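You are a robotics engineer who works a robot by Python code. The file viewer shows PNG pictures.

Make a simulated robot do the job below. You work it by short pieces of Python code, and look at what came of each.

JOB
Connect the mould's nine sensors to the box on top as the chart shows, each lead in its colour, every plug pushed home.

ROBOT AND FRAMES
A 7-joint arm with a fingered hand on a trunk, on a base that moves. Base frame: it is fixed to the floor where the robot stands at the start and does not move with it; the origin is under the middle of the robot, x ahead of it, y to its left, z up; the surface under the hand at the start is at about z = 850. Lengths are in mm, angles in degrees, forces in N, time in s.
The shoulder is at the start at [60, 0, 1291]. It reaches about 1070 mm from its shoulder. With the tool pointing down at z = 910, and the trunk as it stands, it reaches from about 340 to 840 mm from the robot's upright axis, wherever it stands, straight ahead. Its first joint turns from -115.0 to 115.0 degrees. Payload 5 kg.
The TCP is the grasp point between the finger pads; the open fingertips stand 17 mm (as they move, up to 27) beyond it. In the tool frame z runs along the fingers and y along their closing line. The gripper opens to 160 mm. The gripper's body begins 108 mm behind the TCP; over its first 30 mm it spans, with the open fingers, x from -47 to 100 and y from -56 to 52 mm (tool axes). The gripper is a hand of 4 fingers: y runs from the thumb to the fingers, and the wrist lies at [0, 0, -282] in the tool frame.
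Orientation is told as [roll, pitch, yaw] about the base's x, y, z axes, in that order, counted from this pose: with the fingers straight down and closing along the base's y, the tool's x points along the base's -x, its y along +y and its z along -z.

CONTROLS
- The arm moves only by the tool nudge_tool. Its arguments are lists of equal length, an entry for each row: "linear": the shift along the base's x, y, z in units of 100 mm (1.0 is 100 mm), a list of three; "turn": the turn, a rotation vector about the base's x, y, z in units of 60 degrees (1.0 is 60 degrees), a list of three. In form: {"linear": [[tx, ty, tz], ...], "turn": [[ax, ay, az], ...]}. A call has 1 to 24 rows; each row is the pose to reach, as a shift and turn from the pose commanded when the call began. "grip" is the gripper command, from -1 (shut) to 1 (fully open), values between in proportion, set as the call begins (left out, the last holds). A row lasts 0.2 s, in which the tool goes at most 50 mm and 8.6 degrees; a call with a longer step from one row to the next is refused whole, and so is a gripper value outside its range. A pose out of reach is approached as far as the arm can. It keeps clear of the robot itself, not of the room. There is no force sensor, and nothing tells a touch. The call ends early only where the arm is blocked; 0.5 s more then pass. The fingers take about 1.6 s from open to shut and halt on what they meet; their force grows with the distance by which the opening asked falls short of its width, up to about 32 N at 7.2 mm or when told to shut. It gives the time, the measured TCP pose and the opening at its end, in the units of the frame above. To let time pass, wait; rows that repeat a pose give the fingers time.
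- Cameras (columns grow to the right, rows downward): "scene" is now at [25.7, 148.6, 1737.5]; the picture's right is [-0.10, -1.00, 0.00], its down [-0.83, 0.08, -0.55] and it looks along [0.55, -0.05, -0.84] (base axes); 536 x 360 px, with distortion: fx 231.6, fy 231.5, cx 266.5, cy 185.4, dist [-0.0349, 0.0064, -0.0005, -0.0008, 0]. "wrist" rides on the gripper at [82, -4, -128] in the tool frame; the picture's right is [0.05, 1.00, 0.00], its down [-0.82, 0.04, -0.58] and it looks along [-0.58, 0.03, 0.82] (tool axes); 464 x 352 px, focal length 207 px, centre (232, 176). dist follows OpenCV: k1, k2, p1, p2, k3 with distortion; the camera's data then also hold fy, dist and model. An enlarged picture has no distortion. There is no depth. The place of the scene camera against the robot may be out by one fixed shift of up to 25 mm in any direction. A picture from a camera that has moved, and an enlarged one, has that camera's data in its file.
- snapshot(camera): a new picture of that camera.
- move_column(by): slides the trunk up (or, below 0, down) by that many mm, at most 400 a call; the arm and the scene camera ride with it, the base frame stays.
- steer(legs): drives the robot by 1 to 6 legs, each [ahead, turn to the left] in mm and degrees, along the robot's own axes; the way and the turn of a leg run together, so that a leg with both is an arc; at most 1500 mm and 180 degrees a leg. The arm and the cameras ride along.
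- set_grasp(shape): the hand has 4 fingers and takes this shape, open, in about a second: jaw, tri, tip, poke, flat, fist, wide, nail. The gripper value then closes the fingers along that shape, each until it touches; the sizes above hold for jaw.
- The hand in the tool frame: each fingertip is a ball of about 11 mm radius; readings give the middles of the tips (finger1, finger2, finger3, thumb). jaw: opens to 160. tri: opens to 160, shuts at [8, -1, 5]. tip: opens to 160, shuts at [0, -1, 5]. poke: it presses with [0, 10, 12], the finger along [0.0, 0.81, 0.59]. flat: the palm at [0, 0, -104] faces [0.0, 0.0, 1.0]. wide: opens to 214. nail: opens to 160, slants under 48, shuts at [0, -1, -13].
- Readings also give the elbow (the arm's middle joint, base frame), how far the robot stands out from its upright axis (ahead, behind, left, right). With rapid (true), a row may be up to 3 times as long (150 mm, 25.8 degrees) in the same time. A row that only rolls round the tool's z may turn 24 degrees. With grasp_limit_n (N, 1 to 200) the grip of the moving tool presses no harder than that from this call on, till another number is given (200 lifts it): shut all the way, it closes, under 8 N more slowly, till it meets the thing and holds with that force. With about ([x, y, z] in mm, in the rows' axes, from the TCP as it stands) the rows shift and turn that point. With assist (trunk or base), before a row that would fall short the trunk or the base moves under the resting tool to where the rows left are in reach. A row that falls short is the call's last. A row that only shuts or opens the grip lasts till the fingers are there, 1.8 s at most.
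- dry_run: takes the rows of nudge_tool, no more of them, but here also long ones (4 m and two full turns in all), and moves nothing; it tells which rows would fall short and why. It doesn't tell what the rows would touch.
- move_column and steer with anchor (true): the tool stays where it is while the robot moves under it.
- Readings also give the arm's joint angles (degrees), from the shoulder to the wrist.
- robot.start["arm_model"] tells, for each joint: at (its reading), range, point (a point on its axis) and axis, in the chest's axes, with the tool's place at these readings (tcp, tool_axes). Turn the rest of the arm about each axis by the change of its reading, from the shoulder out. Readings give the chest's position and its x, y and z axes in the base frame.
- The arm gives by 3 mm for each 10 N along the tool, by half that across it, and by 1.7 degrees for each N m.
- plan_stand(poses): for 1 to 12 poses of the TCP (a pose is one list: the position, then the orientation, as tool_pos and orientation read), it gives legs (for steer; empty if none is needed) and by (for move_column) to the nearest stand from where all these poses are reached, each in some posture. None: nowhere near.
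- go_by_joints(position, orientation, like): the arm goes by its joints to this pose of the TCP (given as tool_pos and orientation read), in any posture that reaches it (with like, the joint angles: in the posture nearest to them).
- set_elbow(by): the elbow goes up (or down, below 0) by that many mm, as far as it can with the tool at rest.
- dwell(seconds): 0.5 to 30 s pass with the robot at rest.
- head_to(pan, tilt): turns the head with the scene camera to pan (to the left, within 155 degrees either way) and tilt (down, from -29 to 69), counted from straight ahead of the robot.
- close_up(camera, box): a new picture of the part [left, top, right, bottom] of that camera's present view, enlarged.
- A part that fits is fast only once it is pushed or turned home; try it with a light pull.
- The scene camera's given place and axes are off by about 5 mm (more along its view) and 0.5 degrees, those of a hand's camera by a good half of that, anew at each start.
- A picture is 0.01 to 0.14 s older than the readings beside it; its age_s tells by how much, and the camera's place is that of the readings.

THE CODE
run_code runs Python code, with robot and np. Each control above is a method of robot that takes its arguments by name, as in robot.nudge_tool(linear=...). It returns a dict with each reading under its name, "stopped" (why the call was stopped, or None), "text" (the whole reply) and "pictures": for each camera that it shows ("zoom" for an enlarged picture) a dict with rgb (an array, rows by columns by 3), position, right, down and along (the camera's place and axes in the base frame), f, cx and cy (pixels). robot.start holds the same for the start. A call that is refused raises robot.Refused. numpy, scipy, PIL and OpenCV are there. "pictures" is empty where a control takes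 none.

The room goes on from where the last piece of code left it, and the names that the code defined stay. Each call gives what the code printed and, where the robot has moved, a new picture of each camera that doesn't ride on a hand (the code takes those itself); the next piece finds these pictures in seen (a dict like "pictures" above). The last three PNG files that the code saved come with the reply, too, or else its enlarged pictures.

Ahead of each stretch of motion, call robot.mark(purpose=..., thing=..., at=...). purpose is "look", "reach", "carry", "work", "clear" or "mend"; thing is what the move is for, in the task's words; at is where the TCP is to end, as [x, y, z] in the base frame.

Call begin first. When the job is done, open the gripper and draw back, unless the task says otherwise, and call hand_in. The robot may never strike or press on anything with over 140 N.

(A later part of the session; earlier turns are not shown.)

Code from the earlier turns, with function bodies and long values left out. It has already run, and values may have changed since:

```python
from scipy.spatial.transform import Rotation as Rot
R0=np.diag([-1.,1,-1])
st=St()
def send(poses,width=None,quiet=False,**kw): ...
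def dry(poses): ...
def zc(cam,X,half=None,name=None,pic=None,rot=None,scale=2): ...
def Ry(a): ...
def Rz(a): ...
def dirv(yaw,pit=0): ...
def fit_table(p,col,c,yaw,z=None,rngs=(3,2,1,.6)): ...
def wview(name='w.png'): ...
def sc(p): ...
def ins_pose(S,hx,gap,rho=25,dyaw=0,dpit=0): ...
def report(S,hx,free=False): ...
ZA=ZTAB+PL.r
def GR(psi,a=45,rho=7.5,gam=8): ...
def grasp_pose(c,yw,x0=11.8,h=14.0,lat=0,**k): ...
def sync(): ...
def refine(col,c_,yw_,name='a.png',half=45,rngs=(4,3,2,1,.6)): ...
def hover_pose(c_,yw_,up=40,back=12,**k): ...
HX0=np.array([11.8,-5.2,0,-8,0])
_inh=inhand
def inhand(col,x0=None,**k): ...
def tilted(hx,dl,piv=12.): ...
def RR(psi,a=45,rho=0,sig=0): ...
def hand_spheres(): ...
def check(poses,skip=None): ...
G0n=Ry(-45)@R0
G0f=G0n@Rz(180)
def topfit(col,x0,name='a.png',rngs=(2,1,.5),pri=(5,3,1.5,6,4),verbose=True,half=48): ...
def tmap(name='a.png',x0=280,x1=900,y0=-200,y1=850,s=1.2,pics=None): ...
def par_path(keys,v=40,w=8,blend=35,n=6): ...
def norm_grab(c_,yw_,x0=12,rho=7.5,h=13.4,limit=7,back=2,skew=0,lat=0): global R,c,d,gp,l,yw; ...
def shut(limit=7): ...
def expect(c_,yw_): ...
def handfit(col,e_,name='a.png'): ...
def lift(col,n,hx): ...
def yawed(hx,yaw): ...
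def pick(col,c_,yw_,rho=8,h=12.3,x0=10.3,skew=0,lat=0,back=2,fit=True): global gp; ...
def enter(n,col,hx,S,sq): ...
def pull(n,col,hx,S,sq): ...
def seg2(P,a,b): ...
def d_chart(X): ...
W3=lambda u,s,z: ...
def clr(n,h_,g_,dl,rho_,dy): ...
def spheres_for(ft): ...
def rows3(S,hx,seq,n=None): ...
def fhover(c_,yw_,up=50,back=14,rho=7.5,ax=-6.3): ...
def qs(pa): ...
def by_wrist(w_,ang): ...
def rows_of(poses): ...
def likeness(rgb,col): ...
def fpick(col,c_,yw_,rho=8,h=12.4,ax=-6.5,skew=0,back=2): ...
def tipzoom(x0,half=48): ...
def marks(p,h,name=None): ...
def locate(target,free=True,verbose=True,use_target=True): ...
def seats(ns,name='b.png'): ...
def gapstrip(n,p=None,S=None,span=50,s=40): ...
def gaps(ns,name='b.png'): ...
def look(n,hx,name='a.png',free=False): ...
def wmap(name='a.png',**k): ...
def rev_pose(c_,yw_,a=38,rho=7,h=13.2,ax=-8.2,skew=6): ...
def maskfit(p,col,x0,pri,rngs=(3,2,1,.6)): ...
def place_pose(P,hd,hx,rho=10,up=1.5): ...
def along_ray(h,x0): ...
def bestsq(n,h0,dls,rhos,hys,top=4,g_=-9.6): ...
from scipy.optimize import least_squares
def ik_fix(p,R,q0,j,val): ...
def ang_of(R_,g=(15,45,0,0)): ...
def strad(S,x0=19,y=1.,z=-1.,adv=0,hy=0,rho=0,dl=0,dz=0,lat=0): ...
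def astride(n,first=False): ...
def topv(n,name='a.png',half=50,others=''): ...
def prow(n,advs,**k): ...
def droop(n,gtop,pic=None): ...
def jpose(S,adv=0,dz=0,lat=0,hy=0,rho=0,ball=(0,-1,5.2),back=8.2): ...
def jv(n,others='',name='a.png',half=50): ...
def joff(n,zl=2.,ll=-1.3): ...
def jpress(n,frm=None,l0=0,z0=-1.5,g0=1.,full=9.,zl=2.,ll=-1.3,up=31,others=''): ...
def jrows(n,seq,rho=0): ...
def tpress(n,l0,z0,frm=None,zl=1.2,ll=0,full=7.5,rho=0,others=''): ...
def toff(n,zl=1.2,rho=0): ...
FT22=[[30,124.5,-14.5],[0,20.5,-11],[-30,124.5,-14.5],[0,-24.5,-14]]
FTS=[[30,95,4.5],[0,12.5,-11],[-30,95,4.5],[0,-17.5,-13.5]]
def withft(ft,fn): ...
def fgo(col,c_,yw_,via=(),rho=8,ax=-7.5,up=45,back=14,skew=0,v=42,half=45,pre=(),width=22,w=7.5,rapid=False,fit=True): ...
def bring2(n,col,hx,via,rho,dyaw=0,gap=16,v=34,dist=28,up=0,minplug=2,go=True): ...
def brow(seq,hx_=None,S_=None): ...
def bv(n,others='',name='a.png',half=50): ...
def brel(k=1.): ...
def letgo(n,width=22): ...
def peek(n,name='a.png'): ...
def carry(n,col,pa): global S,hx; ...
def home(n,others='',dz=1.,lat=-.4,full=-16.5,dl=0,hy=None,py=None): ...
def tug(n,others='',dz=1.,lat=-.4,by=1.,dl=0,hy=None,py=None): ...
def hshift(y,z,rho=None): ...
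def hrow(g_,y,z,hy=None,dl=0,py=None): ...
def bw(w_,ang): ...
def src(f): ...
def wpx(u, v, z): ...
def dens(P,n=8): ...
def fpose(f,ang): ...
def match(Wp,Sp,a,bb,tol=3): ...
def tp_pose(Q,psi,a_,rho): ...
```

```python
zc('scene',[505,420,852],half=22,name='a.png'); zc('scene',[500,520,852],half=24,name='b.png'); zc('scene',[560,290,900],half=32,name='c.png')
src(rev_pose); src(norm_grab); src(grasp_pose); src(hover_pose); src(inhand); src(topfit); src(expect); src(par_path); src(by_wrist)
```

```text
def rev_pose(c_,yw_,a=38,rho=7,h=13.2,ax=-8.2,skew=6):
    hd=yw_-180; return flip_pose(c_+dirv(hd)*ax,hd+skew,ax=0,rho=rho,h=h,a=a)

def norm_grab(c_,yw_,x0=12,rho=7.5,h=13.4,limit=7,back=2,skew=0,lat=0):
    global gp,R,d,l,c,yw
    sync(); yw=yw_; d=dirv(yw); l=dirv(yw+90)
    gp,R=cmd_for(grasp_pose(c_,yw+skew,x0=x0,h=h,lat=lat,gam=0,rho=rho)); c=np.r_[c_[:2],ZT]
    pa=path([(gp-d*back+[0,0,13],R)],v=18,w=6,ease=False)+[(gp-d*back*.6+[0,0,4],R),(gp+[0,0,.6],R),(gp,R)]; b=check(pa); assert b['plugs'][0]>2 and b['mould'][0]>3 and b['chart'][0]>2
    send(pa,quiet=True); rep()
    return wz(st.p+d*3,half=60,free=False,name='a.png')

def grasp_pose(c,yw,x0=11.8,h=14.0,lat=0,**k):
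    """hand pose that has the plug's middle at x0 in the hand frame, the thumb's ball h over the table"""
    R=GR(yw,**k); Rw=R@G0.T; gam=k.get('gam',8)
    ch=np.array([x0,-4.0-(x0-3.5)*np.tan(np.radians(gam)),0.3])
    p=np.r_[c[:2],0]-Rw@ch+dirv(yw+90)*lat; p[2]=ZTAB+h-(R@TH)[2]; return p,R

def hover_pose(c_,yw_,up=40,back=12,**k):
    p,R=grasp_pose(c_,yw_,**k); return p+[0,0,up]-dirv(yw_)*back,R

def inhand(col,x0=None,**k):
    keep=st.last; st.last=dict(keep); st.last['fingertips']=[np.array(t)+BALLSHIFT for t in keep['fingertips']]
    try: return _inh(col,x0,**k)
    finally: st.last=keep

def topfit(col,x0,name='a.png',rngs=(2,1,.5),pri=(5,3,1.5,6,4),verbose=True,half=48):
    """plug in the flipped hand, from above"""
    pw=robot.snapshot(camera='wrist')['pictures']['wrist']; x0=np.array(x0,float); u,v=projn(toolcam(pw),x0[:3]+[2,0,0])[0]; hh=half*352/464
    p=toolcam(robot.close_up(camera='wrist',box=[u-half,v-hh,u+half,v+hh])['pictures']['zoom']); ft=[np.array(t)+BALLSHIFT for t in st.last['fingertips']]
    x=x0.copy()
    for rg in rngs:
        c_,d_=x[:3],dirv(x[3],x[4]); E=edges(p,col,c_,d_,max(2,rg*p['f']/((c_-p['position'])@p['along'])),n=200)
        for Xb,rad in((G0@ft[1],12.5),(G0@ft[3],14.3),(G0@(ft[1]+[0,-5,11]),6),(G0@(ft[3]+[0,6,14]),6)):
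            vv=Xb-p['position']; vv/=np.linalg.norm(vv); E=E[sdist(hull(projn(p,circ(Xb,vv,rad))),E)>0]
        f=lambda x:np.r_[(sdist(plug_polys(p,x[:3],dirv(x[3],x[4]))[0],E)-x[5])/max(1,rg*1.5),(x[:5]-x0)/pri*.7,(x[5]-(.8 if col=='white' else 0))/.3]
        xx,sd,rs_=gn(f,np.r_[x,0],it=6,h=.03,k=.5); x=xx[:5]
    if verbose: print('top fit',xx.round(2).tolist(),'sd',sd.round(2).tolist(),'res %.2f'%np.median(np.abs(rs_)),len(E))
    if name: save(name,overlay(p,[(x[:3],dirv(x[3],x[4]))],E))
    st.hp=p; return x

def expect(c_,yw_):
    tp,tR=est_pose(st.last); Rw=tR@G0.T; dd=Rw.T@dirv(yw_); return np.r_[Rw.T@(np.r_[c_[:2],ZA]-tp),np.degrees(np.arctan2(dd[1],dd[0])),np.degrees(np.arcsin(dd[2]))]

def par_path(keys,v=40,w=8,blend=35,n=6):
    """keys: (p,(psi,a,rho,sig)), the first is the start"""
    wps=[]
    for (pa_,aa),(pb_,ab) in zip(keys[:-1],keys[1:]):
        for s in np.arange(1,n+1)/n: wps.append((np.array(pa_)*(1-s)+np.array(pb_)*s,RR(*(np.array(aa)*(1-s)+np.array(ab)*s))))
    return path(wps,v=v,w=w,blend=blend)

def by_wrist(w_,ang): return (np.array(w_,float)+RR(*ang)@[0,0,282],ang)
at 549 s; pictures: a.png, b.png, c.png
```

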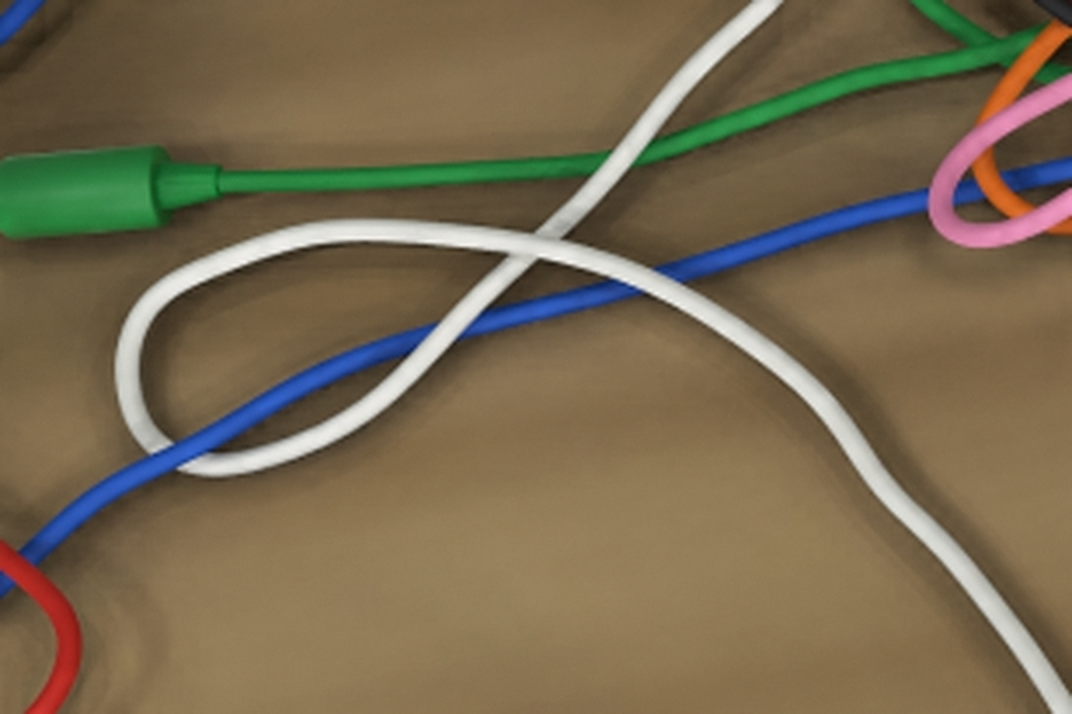

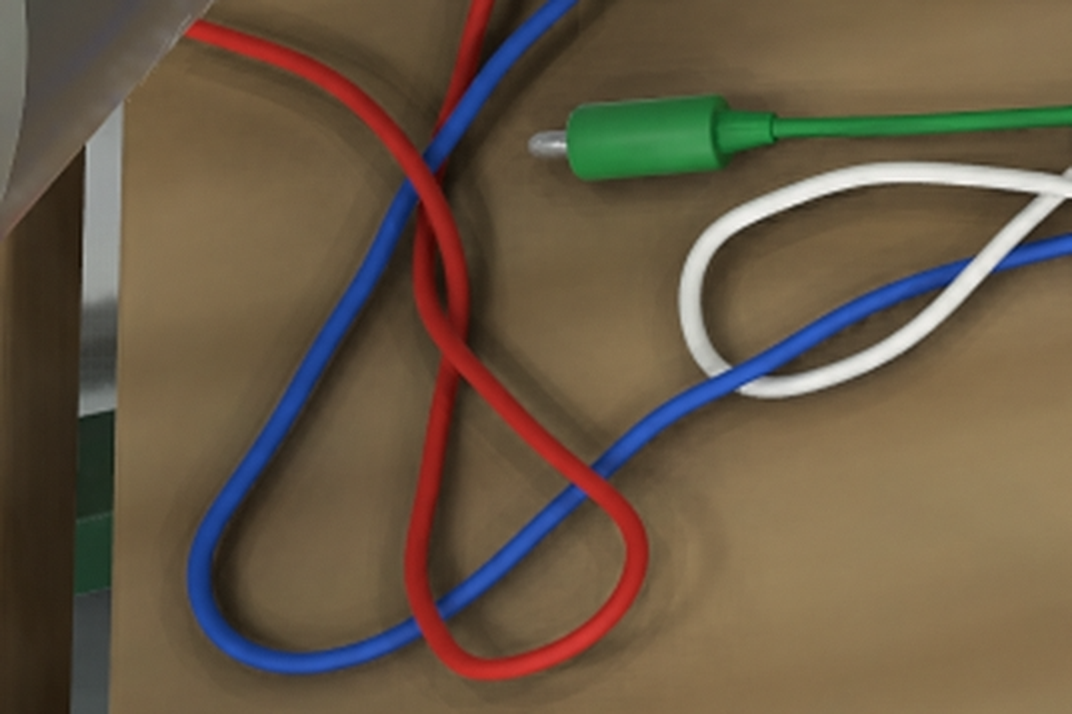

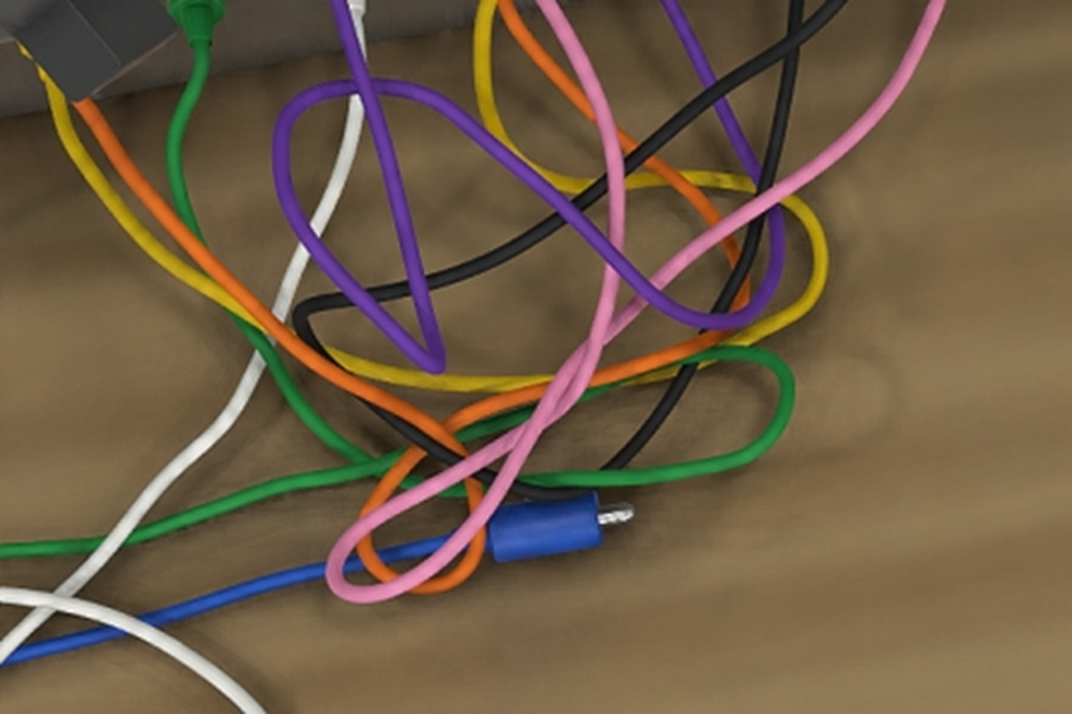

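```python
p=robot.snapshot(camera='wrist')['pictures']['wrist']; b=zc('scene',[560,290,900],half=32); bb=sc(b)
match([(492,310),(520,220),(545,150),(563,100)],[(340,0),(365,90),(400,220),(435,365)],p,bb)
match([(575,100),(570,150),(545,195),(520,212),(500,195),(495,160)],[(435,365),(350,290),(285,200),(280,140),(310,98),(370,85),(440,105),(500,150),(580,225),(660,300),(740,320),(775,250)],p,bb)
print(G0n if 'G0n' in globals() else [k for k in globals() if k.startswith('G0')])
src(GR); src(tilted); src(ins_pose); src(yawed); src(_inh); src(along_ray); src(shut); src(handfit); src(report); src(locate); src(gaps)
```

```text
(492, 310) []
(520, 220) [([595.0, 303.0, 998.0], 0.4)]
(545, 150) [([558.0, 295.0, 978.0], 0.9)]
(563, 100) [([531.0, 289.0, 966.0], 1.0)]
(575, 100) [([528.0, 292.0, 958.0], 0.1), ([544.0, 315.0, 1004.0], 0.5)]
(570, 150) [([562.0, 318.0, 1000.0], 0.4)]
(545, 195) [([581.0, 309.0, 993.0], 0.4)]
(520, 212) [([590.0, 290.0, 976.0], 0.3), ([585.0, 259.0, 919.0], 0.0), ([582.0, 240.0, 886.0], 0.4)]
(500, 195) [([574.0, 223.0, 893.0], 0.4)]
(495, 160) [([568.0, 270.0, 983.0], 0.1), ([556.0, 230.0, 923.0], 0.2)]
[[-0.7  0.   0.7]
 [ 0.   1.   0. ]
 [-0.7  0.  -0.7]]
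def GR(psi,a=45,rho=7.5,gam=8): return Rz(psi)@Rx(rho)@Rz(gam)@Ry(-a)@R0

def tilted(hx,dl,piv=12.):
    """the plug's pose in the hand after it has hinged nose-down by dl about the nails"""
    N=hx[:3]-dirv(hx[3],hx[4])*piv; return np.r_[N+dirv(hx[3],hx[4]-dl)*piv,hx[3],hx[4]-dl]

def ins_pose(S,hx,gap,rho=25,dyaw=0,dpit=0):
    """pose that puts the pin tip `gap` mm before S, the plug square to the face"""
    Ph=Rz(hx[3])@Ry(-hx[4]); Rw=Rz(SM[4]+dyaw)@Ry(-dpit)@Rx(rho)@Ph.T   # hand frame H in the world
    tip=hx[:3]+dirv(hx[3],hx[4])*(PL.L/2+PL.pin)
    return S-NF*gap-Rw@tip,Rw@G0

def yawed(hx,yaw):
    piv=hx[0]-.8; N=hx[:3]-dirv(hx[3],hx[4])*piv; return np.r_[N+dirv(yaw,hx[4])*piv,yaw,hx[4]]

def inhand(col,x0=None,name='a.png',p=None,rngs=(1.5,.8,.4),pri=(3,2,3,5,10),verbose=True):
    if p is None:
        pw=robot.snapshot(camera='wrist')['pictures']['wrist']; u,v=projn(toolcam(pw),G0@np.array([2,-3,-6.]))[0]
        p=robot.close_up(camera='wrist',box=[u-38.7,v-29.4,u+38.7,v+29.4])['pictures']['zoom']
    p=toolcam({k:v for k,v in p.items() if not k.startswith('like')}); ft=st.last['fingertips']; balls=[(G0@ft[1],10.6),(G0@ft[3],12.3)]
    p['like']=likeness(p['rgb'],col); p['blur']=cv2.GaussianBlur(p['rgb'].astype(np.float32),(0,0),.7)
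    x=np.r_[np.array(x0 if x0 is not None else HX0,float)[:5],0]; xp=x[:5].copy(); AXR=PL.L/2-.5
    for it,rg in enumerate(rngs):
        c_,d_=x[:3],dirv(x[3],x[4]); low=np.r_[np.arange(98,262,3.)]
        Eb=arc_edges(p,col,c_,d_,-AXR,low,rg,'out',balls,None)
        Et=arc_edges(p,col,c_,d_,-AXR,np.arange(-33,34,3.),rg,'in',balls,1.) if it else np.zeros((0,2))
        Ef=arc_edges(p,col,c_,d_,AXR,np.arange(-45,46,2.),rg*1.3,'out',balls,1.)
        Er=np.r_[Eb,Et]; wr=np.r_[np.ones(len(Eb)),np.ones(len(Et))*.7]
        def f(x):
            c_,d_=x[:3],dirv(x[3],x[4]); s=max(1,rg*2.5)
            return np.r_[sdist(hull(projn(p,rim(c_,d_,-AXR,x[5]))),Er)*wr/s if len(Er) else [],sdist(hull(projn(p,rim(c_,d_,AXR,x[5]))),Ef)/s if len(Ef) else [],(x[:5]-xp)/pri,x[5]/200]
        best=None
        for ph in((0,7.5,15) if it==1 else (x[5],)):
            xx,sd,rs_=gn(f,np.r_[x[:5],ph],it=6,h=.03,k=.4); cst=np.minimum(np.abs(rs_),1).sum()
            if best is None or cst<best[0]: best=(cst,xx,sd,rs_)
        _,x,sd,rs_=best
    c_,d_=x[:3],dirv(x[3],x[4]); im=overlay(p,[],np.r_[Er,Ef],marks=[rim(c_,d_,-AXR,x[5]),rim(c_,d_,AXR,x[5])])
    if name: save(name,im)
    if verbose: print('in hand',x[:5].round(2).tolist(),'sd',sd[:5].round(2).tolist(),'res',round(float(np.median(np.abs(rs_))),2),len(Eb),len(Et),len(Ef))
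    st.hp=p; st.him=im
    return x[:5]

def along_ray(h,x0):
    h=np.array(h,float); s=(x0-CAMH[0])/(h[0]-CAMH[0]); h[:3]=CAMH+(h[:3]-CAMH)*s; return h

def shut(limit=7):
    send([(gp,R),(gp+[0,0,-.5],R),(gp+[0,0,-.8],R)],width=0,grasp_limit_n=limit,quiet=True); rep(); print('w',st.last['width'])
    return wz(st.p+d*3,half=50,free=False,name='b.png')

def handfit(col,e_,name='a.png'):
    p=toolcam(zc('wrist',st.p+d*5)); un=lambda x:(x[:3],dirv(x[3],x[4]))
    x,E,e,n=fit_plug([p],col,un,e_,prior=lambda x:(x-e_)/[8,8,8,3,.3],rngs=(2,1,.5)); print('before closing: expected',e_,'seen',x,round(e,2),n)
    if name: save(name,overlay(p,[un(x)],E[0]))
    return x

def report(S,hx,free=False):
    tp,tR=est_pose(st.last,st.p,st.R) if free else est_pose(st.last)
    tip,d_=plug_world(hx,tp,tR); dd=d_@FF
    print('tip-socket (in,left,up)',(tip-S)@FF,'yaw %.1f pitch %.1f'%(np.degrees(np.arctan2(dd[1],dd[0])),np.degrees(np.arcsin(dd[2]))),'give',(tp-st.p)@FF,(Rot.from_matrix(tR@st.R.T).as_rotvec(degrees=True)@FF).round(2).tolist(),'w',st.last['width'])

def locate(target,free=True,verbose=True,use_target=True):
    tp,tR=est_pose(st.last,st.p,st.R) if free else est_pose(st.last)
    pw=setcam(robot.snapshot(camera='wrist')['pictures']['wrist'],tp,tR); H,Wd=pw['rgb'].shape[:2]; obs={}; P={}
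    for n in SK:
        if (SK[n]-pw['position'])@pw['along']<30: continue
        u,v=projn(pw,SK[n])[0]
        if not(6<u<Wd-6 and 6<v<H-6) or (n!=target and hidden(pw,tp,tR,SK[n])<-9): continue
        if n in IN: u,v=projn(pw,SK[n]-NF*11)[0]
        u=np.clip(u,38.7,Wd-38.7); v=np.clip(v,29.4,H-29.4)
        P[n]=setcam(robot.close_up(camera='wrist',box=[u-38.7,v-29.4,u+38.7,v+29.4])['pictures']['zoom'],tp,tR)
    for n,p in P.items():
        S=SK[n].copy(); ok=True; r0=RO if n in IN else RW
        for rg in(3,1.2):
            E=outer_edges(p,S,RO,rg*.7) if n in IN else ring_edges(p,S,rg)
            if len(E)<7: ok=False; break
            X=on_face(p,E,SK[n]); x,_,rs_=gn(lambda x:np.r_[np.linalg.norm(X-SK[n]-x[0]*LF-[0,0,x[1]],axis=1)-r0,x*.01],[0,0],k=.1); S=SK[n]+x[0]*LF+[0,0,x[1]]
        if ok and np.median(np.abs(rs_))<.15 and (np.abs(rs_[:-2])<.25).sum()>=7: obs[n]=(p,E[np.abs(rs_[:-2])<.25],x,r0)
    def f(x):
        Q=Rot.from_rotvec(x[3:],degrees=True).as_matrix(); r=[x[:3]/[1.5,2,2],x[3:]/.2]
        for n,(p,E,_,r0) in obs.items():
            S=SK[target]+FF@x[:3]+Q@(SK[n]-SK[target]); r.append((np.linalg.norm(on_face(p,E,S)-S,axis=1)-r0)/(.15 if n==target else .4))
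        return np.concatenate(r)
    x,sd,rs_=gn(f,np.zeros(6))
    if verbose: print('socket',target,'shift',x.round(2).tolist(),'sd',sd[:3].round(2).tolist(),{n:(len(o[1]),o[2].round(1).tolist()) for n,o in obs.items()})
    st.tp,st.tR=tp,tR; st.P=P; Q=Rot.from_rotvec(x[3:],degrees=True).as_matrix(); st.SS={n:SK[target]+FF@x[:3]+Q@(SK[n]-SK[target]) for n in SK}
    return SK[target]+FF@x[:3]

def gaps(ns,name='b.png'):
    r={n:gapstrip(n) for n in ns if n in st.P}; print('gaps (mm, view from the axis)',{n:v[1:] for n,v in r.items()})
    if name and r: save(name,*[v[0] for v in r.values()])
at 549 s; pictures: 3758_zoom.png
```

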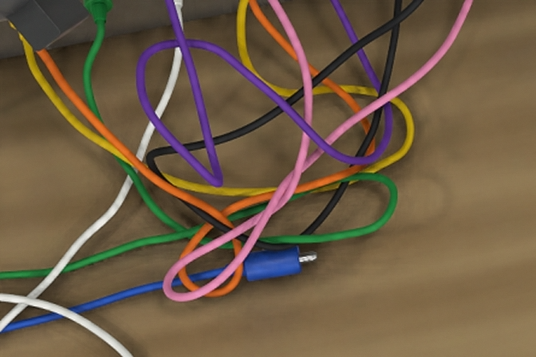

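```python
print(R0.round(2),G0f.round(2),HX0)
G0n=Ry(-45)@R0; print(G0n.round(2))
G0=G0n; HS_,HN_=withft(FTS,hand_spheres); h0=np.array([10.6,-3,-1,0,0.])
for dl_ in (0,6,15,30):
  for rho_ in (-20,-12,-5,0,5,10):
    print(dl_,rho_,[list(clr('4',yawed(h0,-hy+dy),-10,dl_,rho_,dy).values())[:5] for hy,dy in ((0,0),(4,2),(7,3),(10,4))])
G0=G0f
b=zc('scene',[600,670,852],half=25,name='b.png')
```

```text
[[-1.  0.  0.]
 [ 0.  1.  0.]
 [ 0.  0. -1.]] [[ 0.7  0.   0.7]
 [ 0.  -1.   0. ]
 [ 0.7  0.  -0.7]] [11.8 -5.2  0.  -8.   0. ]
[[-0.7  0.   0.7]
 [ 0.   1.   0. ]
 [-0.7  0.  -0.7]]
0 -20 [[38.4, -12.1, 42.4, 10.9, -12.1], [41.4, -9.4, 42.8, 9.7, -5.2], [44.2, -7.4, 43.0, 9.1, -0.0], [46.8, -5.4, 42.9, 8.7, 5.2]]
0 -12 [[49.6, -8.8, 41.6, 6.6, -12.1], [49.8, -8.0, 42.0, 5.1, -5.2], [50.3, -6.2, 42.2, 4.2, -0.0], [50.4, -4.2, 42.1, 3.6, 5.2]]
0 -5 [[47.6, -4.1, 42.0, 3.1, -12.1], [47.4, -3.6, 42.3, 1.2, -5.2], [47.7, -2.5, 42.5, 0.0, -0.0], [47.9, -1.0, 42.5, -0.9, 5.2]]
0 0 [[46.1, -0.8, 42.8, -0.3, -12.1], [45.9, -0.3, 43.2, -1.4, -5.2], [46.3, 0.6, 43.4, -2.8, -0.0], [46.3, 1.8, 43.3, -4.0, 5.2]]
0 5 [[45.1, 2.2, 44.2, -3.7, -12.1], [44.9, 3.1, 44.5, -3.9, -5.2], [45.2, 3.8, 44.7, -5.3, -0.0], [45.2, 4.7, 44.6, -6.8, 5.2]]
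0 10 [[44.5, 4.7, 45.9, -7.1, -12.1], [44.3, 6.5, 46.2, -7.0, -5.2], [44.6, 7.0, 46.4, -7.4, -0.0], [44.5, 7.8, 46.3, -8.6, 5.2]]
6 -20 [[36.0, -10.7, 42.7, 10.2, -10.0], [38.5, -8.0, 42.9, 8.9, -3.1], [40.8, -6.0, 43.0, 8.3, 2.0], [43.4, -4.0, 42.9, 7.8, 7.2]]
6 -12 [[48.6, -9.9, 42.1, 6.1, -10.0], [50.1, -7.7, 42.3, 4.5, -3.1], [50.7, -5.7, 42.4, 3.6, 2.0], [51.2, -3.6, 42.2, 2.8, 7.2]]
6 -5 [[47.8, -5.6, 42.6, 1.7, -10.0], [47.5, -4.6, 42.8, 0.9, -3.1], [47.8, -3.1, 42.9, -0.4, 2.0], [48.4, -1.4, 42.7, -1.4, 7.2]]
6 0 [[46.2, -2.1, 43.6, -1.7, -10.0], [45.9, -1.5, 43.7, -1.8, -3.1], [46.2, -0.4, 43.8, -2.9, 2.0], [46.8, 1.0, 43.6, -4.2, 7.2]]
6 5 [[45.1, 1.3, 45.1, -5.0, -10.0], [44.8, 1.8, 45.2, -5.1, -3.1], [45.1, 2.6, 45.2, -5.3, 2.0], [45.5, 3.7, 44.9, -6.5, 7.2]]
6 10 [[44.4, 4.3, 46.9, -8.0, -10.0], [44.1, 5.1, 47.0, -8.3, -3.1], [44.3, 5.7, 47.0, -8.5, 2.0], [44.7, 6.5, 46.7, -9.0, 7.2]]
15 -20 [[33.0, -8.6, 43.2, 9.0, -6.4], [34.5, -6.1, 43.2, 7.6, 0.4], [36.1, -4.1, 43.1, 6.9, 5.4], [38.3, -2.1, 42.9, 6.4, 10.5]]
15 -12 [[45.7, -8.9, 42.9, 4.1, -6.4], [46.3, -6.2, 42.8, 3.6, 0.4], [47.0, -4.2, 42.7, 2.6, 5.4], [48.2, -2.3, 42.3, 1.7, 10.5]]
15 -5 [[48.1, -7.2, 43.6, -0.5, -6.4], [47.7, -5.2, 43.5, -0.7, 0.4], [48.0, -3.4, 43.3, -0.7, 5.4], [48.5, -1.4, 42.9, -2.0, 10.5]]
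15 0 [[46.5, -4.2, 44.8, -3.6, -6.4], [46.0, -2.9, 44.5, -4.1, 0.4], [46.2, -1.5, 44.3, -3.8, 5.4], [46.7, 0.1, 43.9, -4.3, 10.5]]
15 5 [[45.2, -0.9, 46.3, -6.3, -6.4], [44.7, -0.1, 46.1, -7.2, 0.4], [44.9, 0.9, 45.8, -6.9, 5.4], [45.3, 2.2, 45.3, -7.5, 10.5]]
15 10 [[44.4, 2.5, 48.3, -8.0, -6.4], [43.8, 3.0, 48.0, -9.8, 0.4], [43.9, 3.7, 47.7, -9.7, 5.4], [44.3, 4.7, 47.2, -10.6, 10.5]]
30 -20 [[30.3, -4.3, 44.0, 4.9, 0.6], [29.9, -2.3, 43.5, 4.7, 7.0], [29.9, -0.4, 43.2, 4.6, 11.7], [30.6, 1.6, 42.6, 4.0, 16.4]]
30 -12 [[43.1, -6.9, 44.0, 0.1, 0.6], [41.9, -4.2, 43.4, -0.2, 7.0], [41.1, -2.3, 42.9, -0.1, 11.7], [40.8, -0.2, 42.2, -0.0, 16.4]]
30 -5 [[48.7, -6.9, 45.0, -3.6, 0.6], [48.1, -4.3, 44.3, -4.5, 7.0], [48.3, -2.4, 43.7, -4.4, 11.7], [48.6, -0.5, 42.9, -4.3, 16.4]]
30 0 [[47.0, -6.4, 46.3, -5.4, 0.6], [46.2, -4.0, 45.5, -7.1, 7.0], [46.3, -2.2, 44.8, -7.4, 11.7], [46.6, -0.3, 43.9, -7.5, 16.4]]
30 5 [[45.6, -4.3, 48.1, -5.9, 0.6], [44.8, -2.7, 47.2, -8.5, 7.0], [44.7, -1.2, 46.4, -9.6, 11.7], [44.9, 0.5, 45.4, -10.4, 16.4]]
30 10 [[44.7, -1.4, 50.2, -5.9, 0.6], [43.7, -0.4, 49.2, -8.6, 7.0], [43.6, 0.6, 48.4, -10.6, 11.7], [43.7, 1.9, 47.4, -12.3, 16.4]]
at 549 s; pictures: b.png
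```

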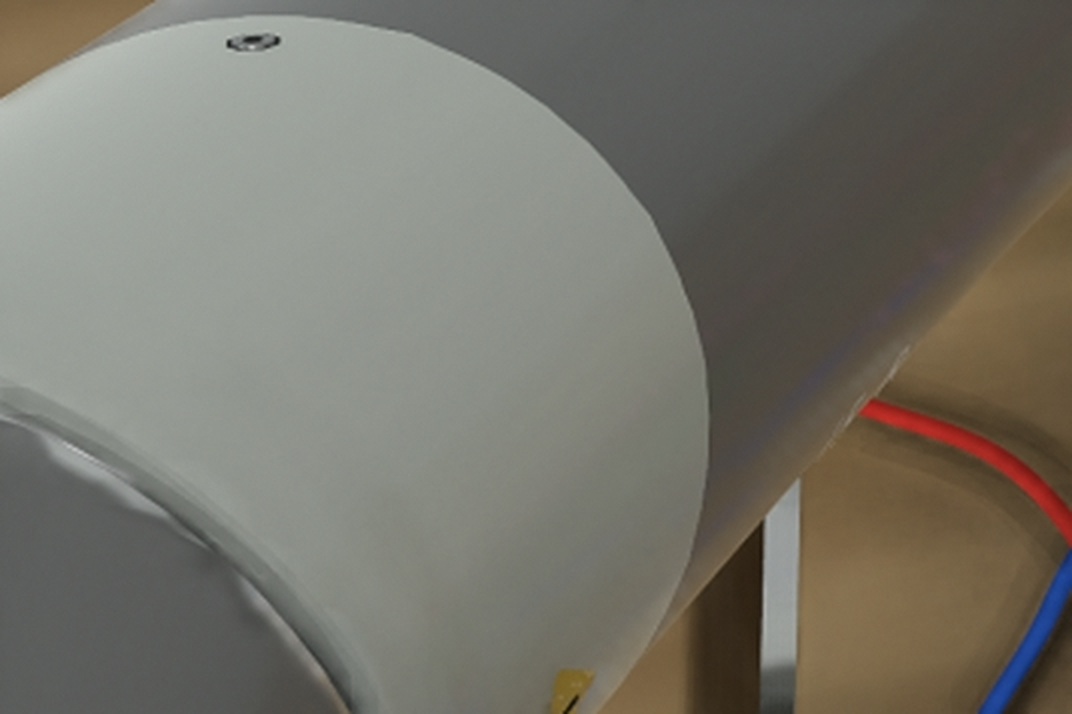

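```python
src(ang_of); print(ang_of(st.R) if True else '')
cR=np.array([603,675,ZA]); ywR=75
G0=G0n
hp_=hover_pose(cR,ywR,up=60,back=18,x0=10.5,gam=0,rho=8); print(hp_[0])
def solve_ang(R_,a0):
    s=least_squares(lambda x:np.r_[Rot.from_matrix(RR(*x)@R_.T).as_rotvec(degrees=True),(x[3]-a0[3])*1.],a0); return s.x
a0=solve_ang(st.R,[15,45,-32,180]); print(a0,st.p)
keys=[(st.p,a0),(st.p+[-25,35,65],(18,42,-24,172)),([595,480,1150],(30,35,-8,110)),([590,600,1090],(55,38,4,40)),(hp_[0]+[-3,-10,50],(73,44,8,4)),(hp_[0],(75,45,8,0))]
pa=par_path(keys,v=50,w=12,blend=35); b_=withft(FT22,lambda:check(pa)); print(qs(pa).round(0)[::2]); print(dry(pa[:24]).split('fingertips')[0][:300])
```

```text
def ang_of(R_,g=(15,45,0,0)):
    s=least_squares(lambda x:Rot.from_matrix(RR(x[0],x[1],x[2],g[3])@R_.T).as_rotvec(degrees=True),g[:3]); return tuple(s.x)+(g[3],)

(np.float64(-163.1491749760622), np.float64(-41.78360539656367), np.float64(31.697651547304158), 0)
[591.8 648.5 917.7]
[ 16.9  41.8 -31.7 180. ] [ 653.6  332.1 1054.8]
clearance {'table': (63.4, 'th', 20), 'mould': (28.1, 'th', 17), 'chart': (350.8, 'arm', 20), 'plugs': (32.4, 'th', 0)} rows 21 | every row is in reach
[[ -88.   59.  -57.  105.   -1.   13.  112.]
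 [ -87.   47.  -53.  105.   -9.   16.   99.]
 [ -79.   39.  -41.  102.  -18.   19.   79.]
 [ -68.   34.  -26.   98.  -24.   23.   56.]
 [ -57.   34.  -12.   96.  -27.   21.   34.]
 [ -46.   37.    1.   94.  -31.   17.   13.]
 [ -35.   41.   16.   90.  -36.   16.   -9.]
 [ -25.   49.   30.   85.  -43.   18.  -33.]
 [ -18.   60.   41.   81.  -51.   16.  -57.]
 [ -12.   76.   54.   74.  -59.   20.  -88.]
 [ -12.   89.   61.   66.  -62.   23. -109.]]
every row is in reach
at 549 s; pictures: scene
```

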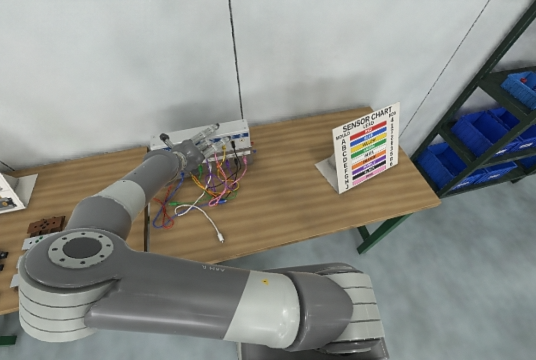

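```python
keys=[(st.p,a0),(st.p+[-25,35,65],(18,42,-24,172)),([585,480,1150],(30,35,-8,110)),([570,605,1090],(55,38,4,40)),(hp_[0]+[-10,-8,50],(73,44,8,4)),(hp_[0],(75,45,8,0))]
pa=par_path(keys,v=50,w=12,blend=35); b_=withft(FT22,lambda:check(pa)); assert b_['ok']
robot.mark(purpose='reach',thing='red plug',at=[600,665,872])
r=send(pa,quiet=True,width=23,rapid=True); print(r['width'],r['joint angles'],r['elbow'],r['tool_pos']); sync(); wview()
c_,yw_=refine('red',cR,ywR)
```

```text
clearance {'table': (63.4, 'th', 20), 'mould': (30.9, 'th', 20), 'chart': (349.0, 'arm', 20), 'plugs': (32.4, 'th', 0)} rows 21 | every row is in reach
22.1 [-12.2, 88.3, 60.7, 65.7, -62.8, 23.5, -108.6] [431.7, 114.4, 1277.3] [590.3, 648.3, 918.8]
red at [601.  669.  856.6] 75.9 moved [-6.3  0.4  0. ] res 0.38 102 | free [ 1.5  0.1 -0.7] 75.9 0.35
at 554 s; pictures: scene, w.png, a.png
```

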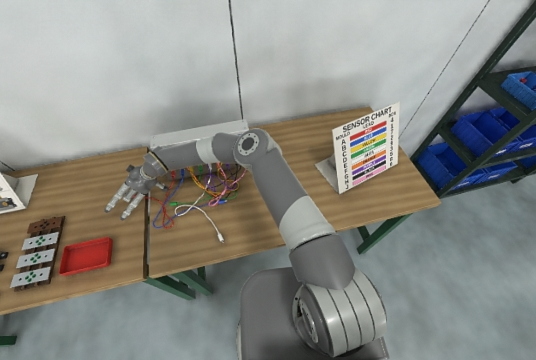

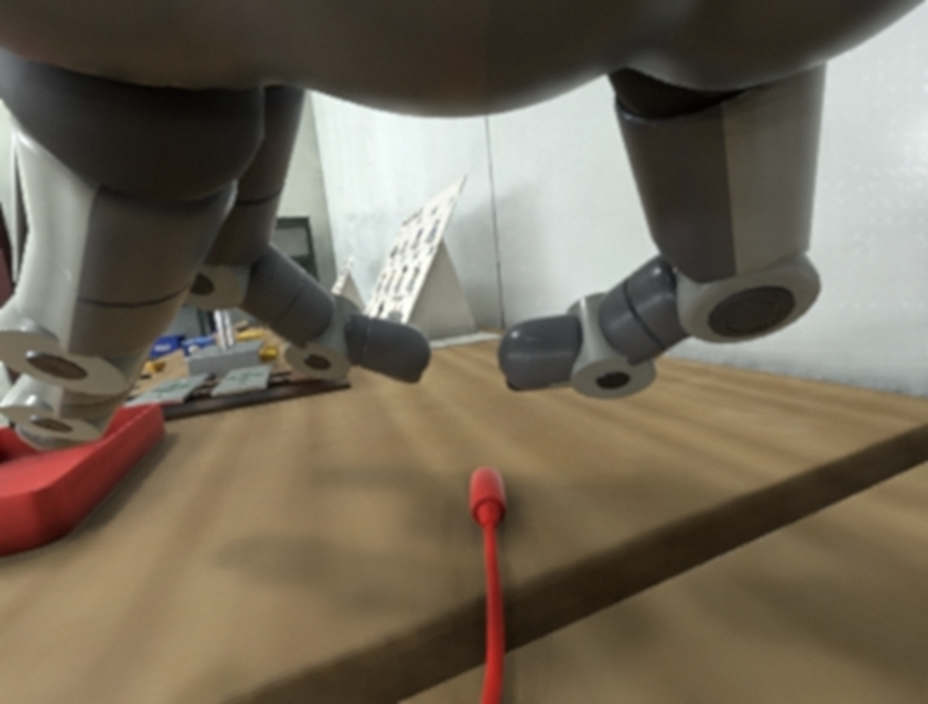

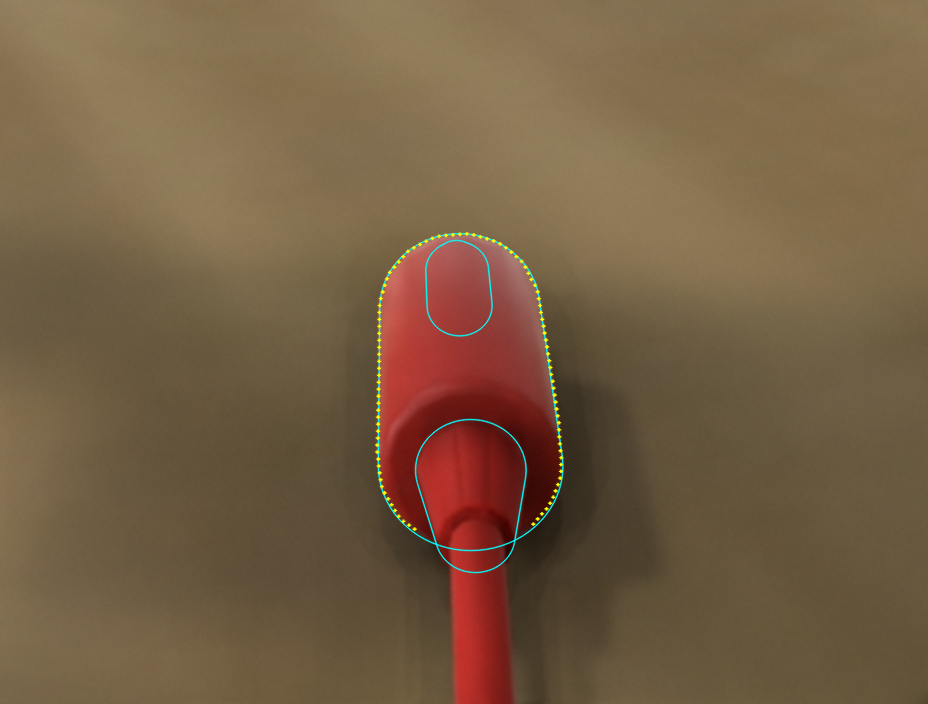

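```python
b=sc(zc('scene',c_,half=22,name='c.png'))
try:
    q=fit_table(b,'red',c_,yw_); print('scene',q[0],q[1],q[3],q[4],(q[0]-c_)@Rz(yw_))
except Exception as e: print('no scene fit',e)
```

```text
scene [599.7 660.3 856.6] 76.26080178983965 0.11447077466557128 24 [-8.8 -0.9  0. ]
at 554 s; pictures: c.png
```

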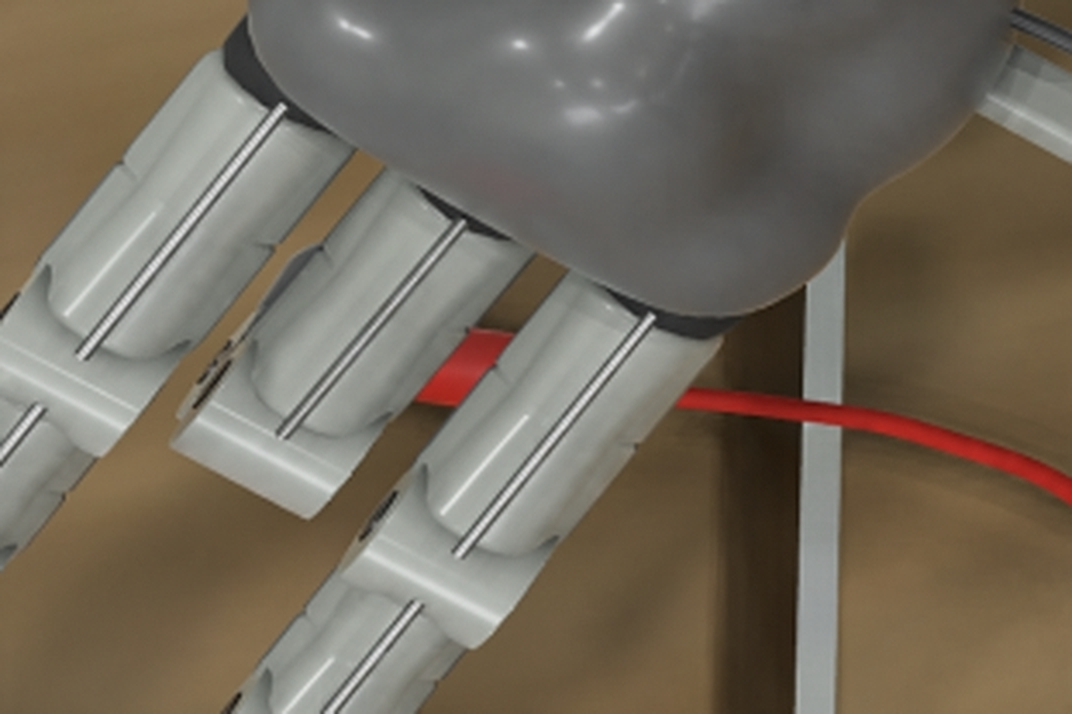

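```python
c1=c_+dirv(yw_)*.8
hx=pick('red',c1,yw_,rho=8,h=12.3,x0=10.3,skew=5); print(hx,st.last['width'])
```

```text
clearance {'table': (1.5, 'th', 5), 'mould': (26.3, 'wrist', 4), 'chart': (343.4, 'arm', 1), 'plugs': (26.9, 'arm', 5)} rows 6 | every row is in reach
off [-0.   0.6  1.6] rot [-0.15, 0.16, 0.04]
tips [[-51.5, 123.3, 14.4], [-20.8, 22.8, 19.7], [-9.3, 122.2, 56.3], [-19.1, -23.0, 15.5]]
before closing: expected [10.2 -4.  -0.  -4.9  0.7] seen [13.8 -3.6 -0.4 -4.8  0.7] 0.35 92
off [-0.3 -0.1  1.7] rot [-0.2, 0.16, -0.02]
tips [[-49.2, 121.8, 12.4], [-17.2, 13.2, 17.3], [-7.7, 121.6, 55.3], [-16.8, -16.9, 14.1]]
w 6.4
in hand [12.23, -3.5, -0.08, -6.29, 1.16] sd [0.4, 0.05, 0.09, 0.23, 0.14] res 0.17 43 15 27
[12.2 -3.5 -0.1 -6.3  1.2] 6.4
at 556 s; pictures: scene, a.png, b.png, c.png
```

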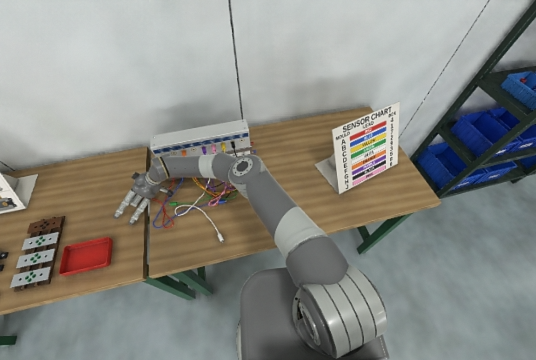

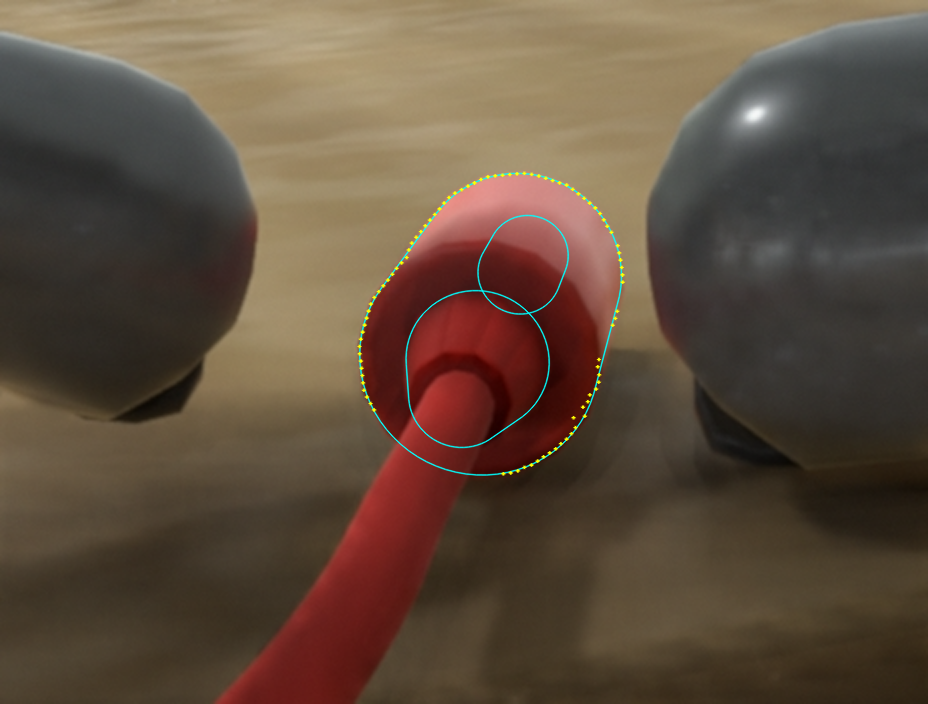

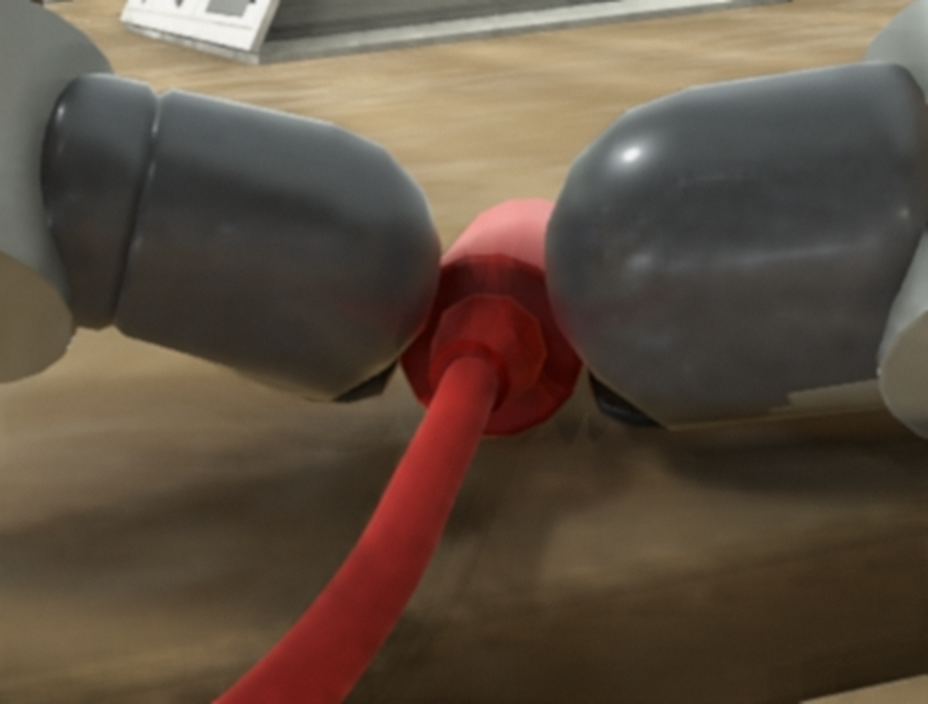

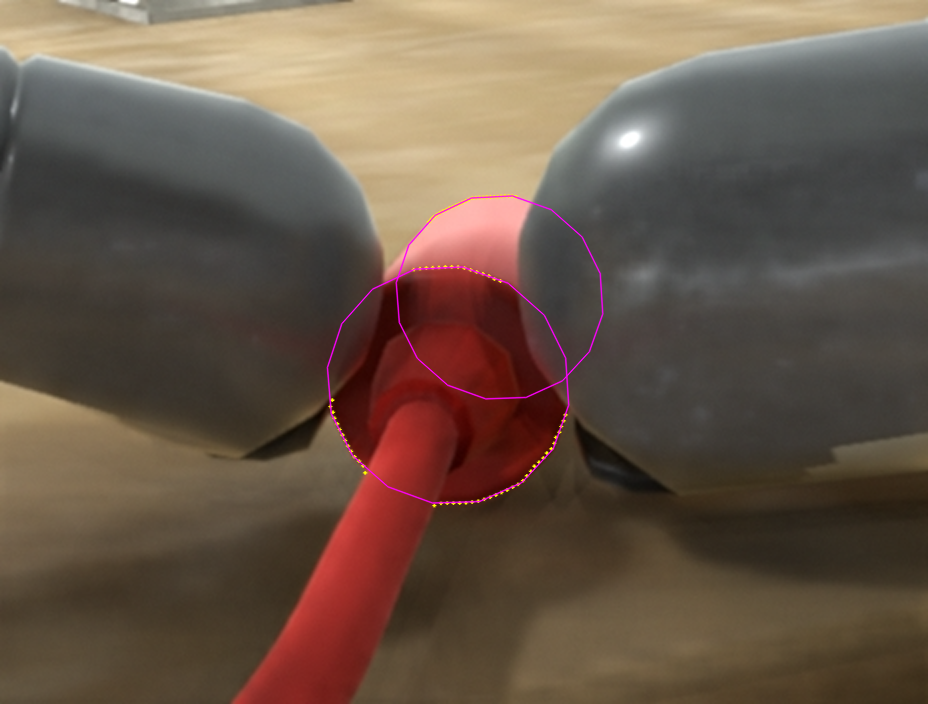

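```python
hx=lift('red','4',hx); print(hx,st.last['width'])
```

```text
w 5.6 [[30.6, 106.8, -1.2], [-0.4, 12.3, -11.8], [-29.6, 98.2, 4.2], [0.3, -17.5, -12.8]]
in hand [12.34, -3.79, -0.09, -2.04, -0.18] sd [0.4, 0.04, 0.09, 0.21, 0.14] res 0.12 44 14 29
[12.3 -3.8 -0.1 -2.  -0.2] 5.6
at 557 s; pictures: scene, a.png
```

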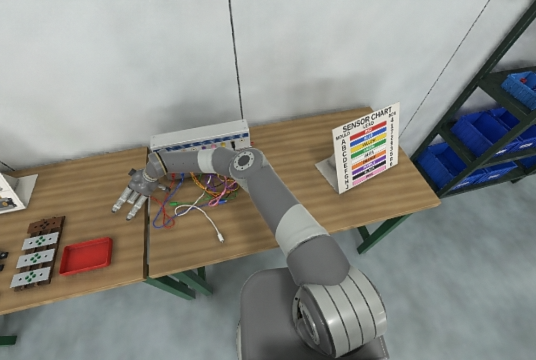

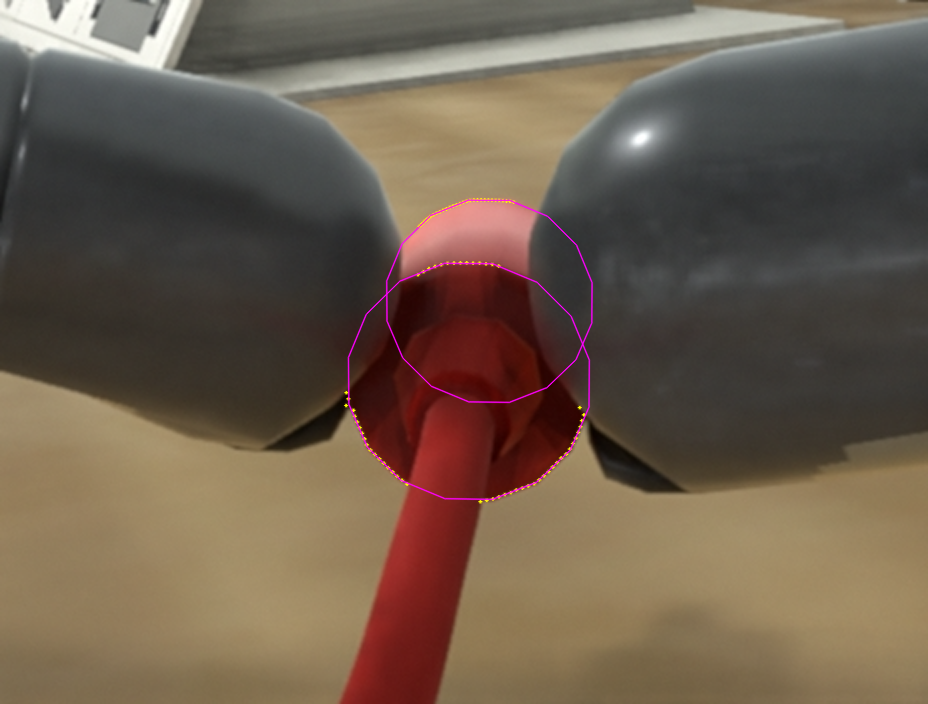

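```python
hx=along_ray(hx,10.2); print(hx); RHO=-2
via=[([585,640,985],RR(66,45,7,0)),([560,535,1080],RR(40,45,3,0)),([580,400,1082],RR(16,45,-2,0))]
pa=bring2('4','red',hx,via,RHO,dyaw=3,dist=18,up=22,go=False); print(qs(pa).round(0)[::3])
robot.mark(purpose='carry',thing='red plug to box socket 4',at=list(map(float,pa[-1][0])))
r=send(pa,quiet=True); print('w',r['width'],r['fingertips'],r['joint angles'])
h2=inhand('red',hx); S=locate('4'); report(S,along_ray(h2,10.2),True); sync(); wview()
```

```text
[10.2 -3.8  0.3 -2.  -0.2]
clearance {'table': (23.3, 'f1', 0), 'mould': (23.0, 'f3', 15), 'chart': (348.2, 'arm', 0), 'plugs': (12.8, 'th', 15)} rows 16 | every row is in reach
[-71.  50. -39. 110.  -3. -12. -43.]
[[ -14.   94.   66.   58.  -61.   29. -122.]
 [ -20.   66.   38.   81.  -62.    6.  -68.]
 [ -51.   43.   -6.  101.  -31.  -11.  -48.]
 [ -74.   39.  -32.  111.  -11.   -9.  -47.]
 [ -82.   43.  -45.  116.   -3.   -7.  -44.]
 [ -71.   50.  -39.  110.   -3.  -12.  -43.]]
w 2.8 [[30.4, 94.5, 4.0], [-0.1, 11.6, -10.9], [-30.0, 94.0, 4.7], [-0.1, -17.9, -12.9]] [-70.7, 49.4, -39.0, 110.4, -2.4, -11.5, -43.6]
in hand [12.18, -3.22, -0.79, -3.81, 1.56] sd [0.4, 0.05, 0.09, 0.25, 0.14] res 0.13 45 15 27
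socket 4 shift [0.59, -0.08, 0.15, 0.13, -0.07, 0.18] sd [0.09, 0.05, 0.03] {'A': (48, [-0.2, 0.7]), '1': (24, [-0.3, 0.4]), 'B': (47, [-0.1, 0.6]), 'C': (51, [-0.1, 0.6]), 'D': (48, [0.1, 0.6]), '4': (10, [-0.0, 0.3]), 'E': (47, [0.2, 0.6]), 'F': (28, [0.4, 0.7]), '6': (15, [0.4, 0.3]), 'G': (47, [0.7, 0.6]), '7': (48, [0.3, 0.1]), 'H': (39, [1.0, 0.6]), '8': (46, [0.6, 0.0]), 'J': (30, [1.6, 0.7])}
tip-socket (in,left,up) [-15.3  -1.3   1.5] yaw 1.3 pitch 1.8 give [ 0.1 -0.3  0.6] [-0.03, 0.03, 0.01] w 2.8
at 561 s; pictures: scene, a.png, w.png
```

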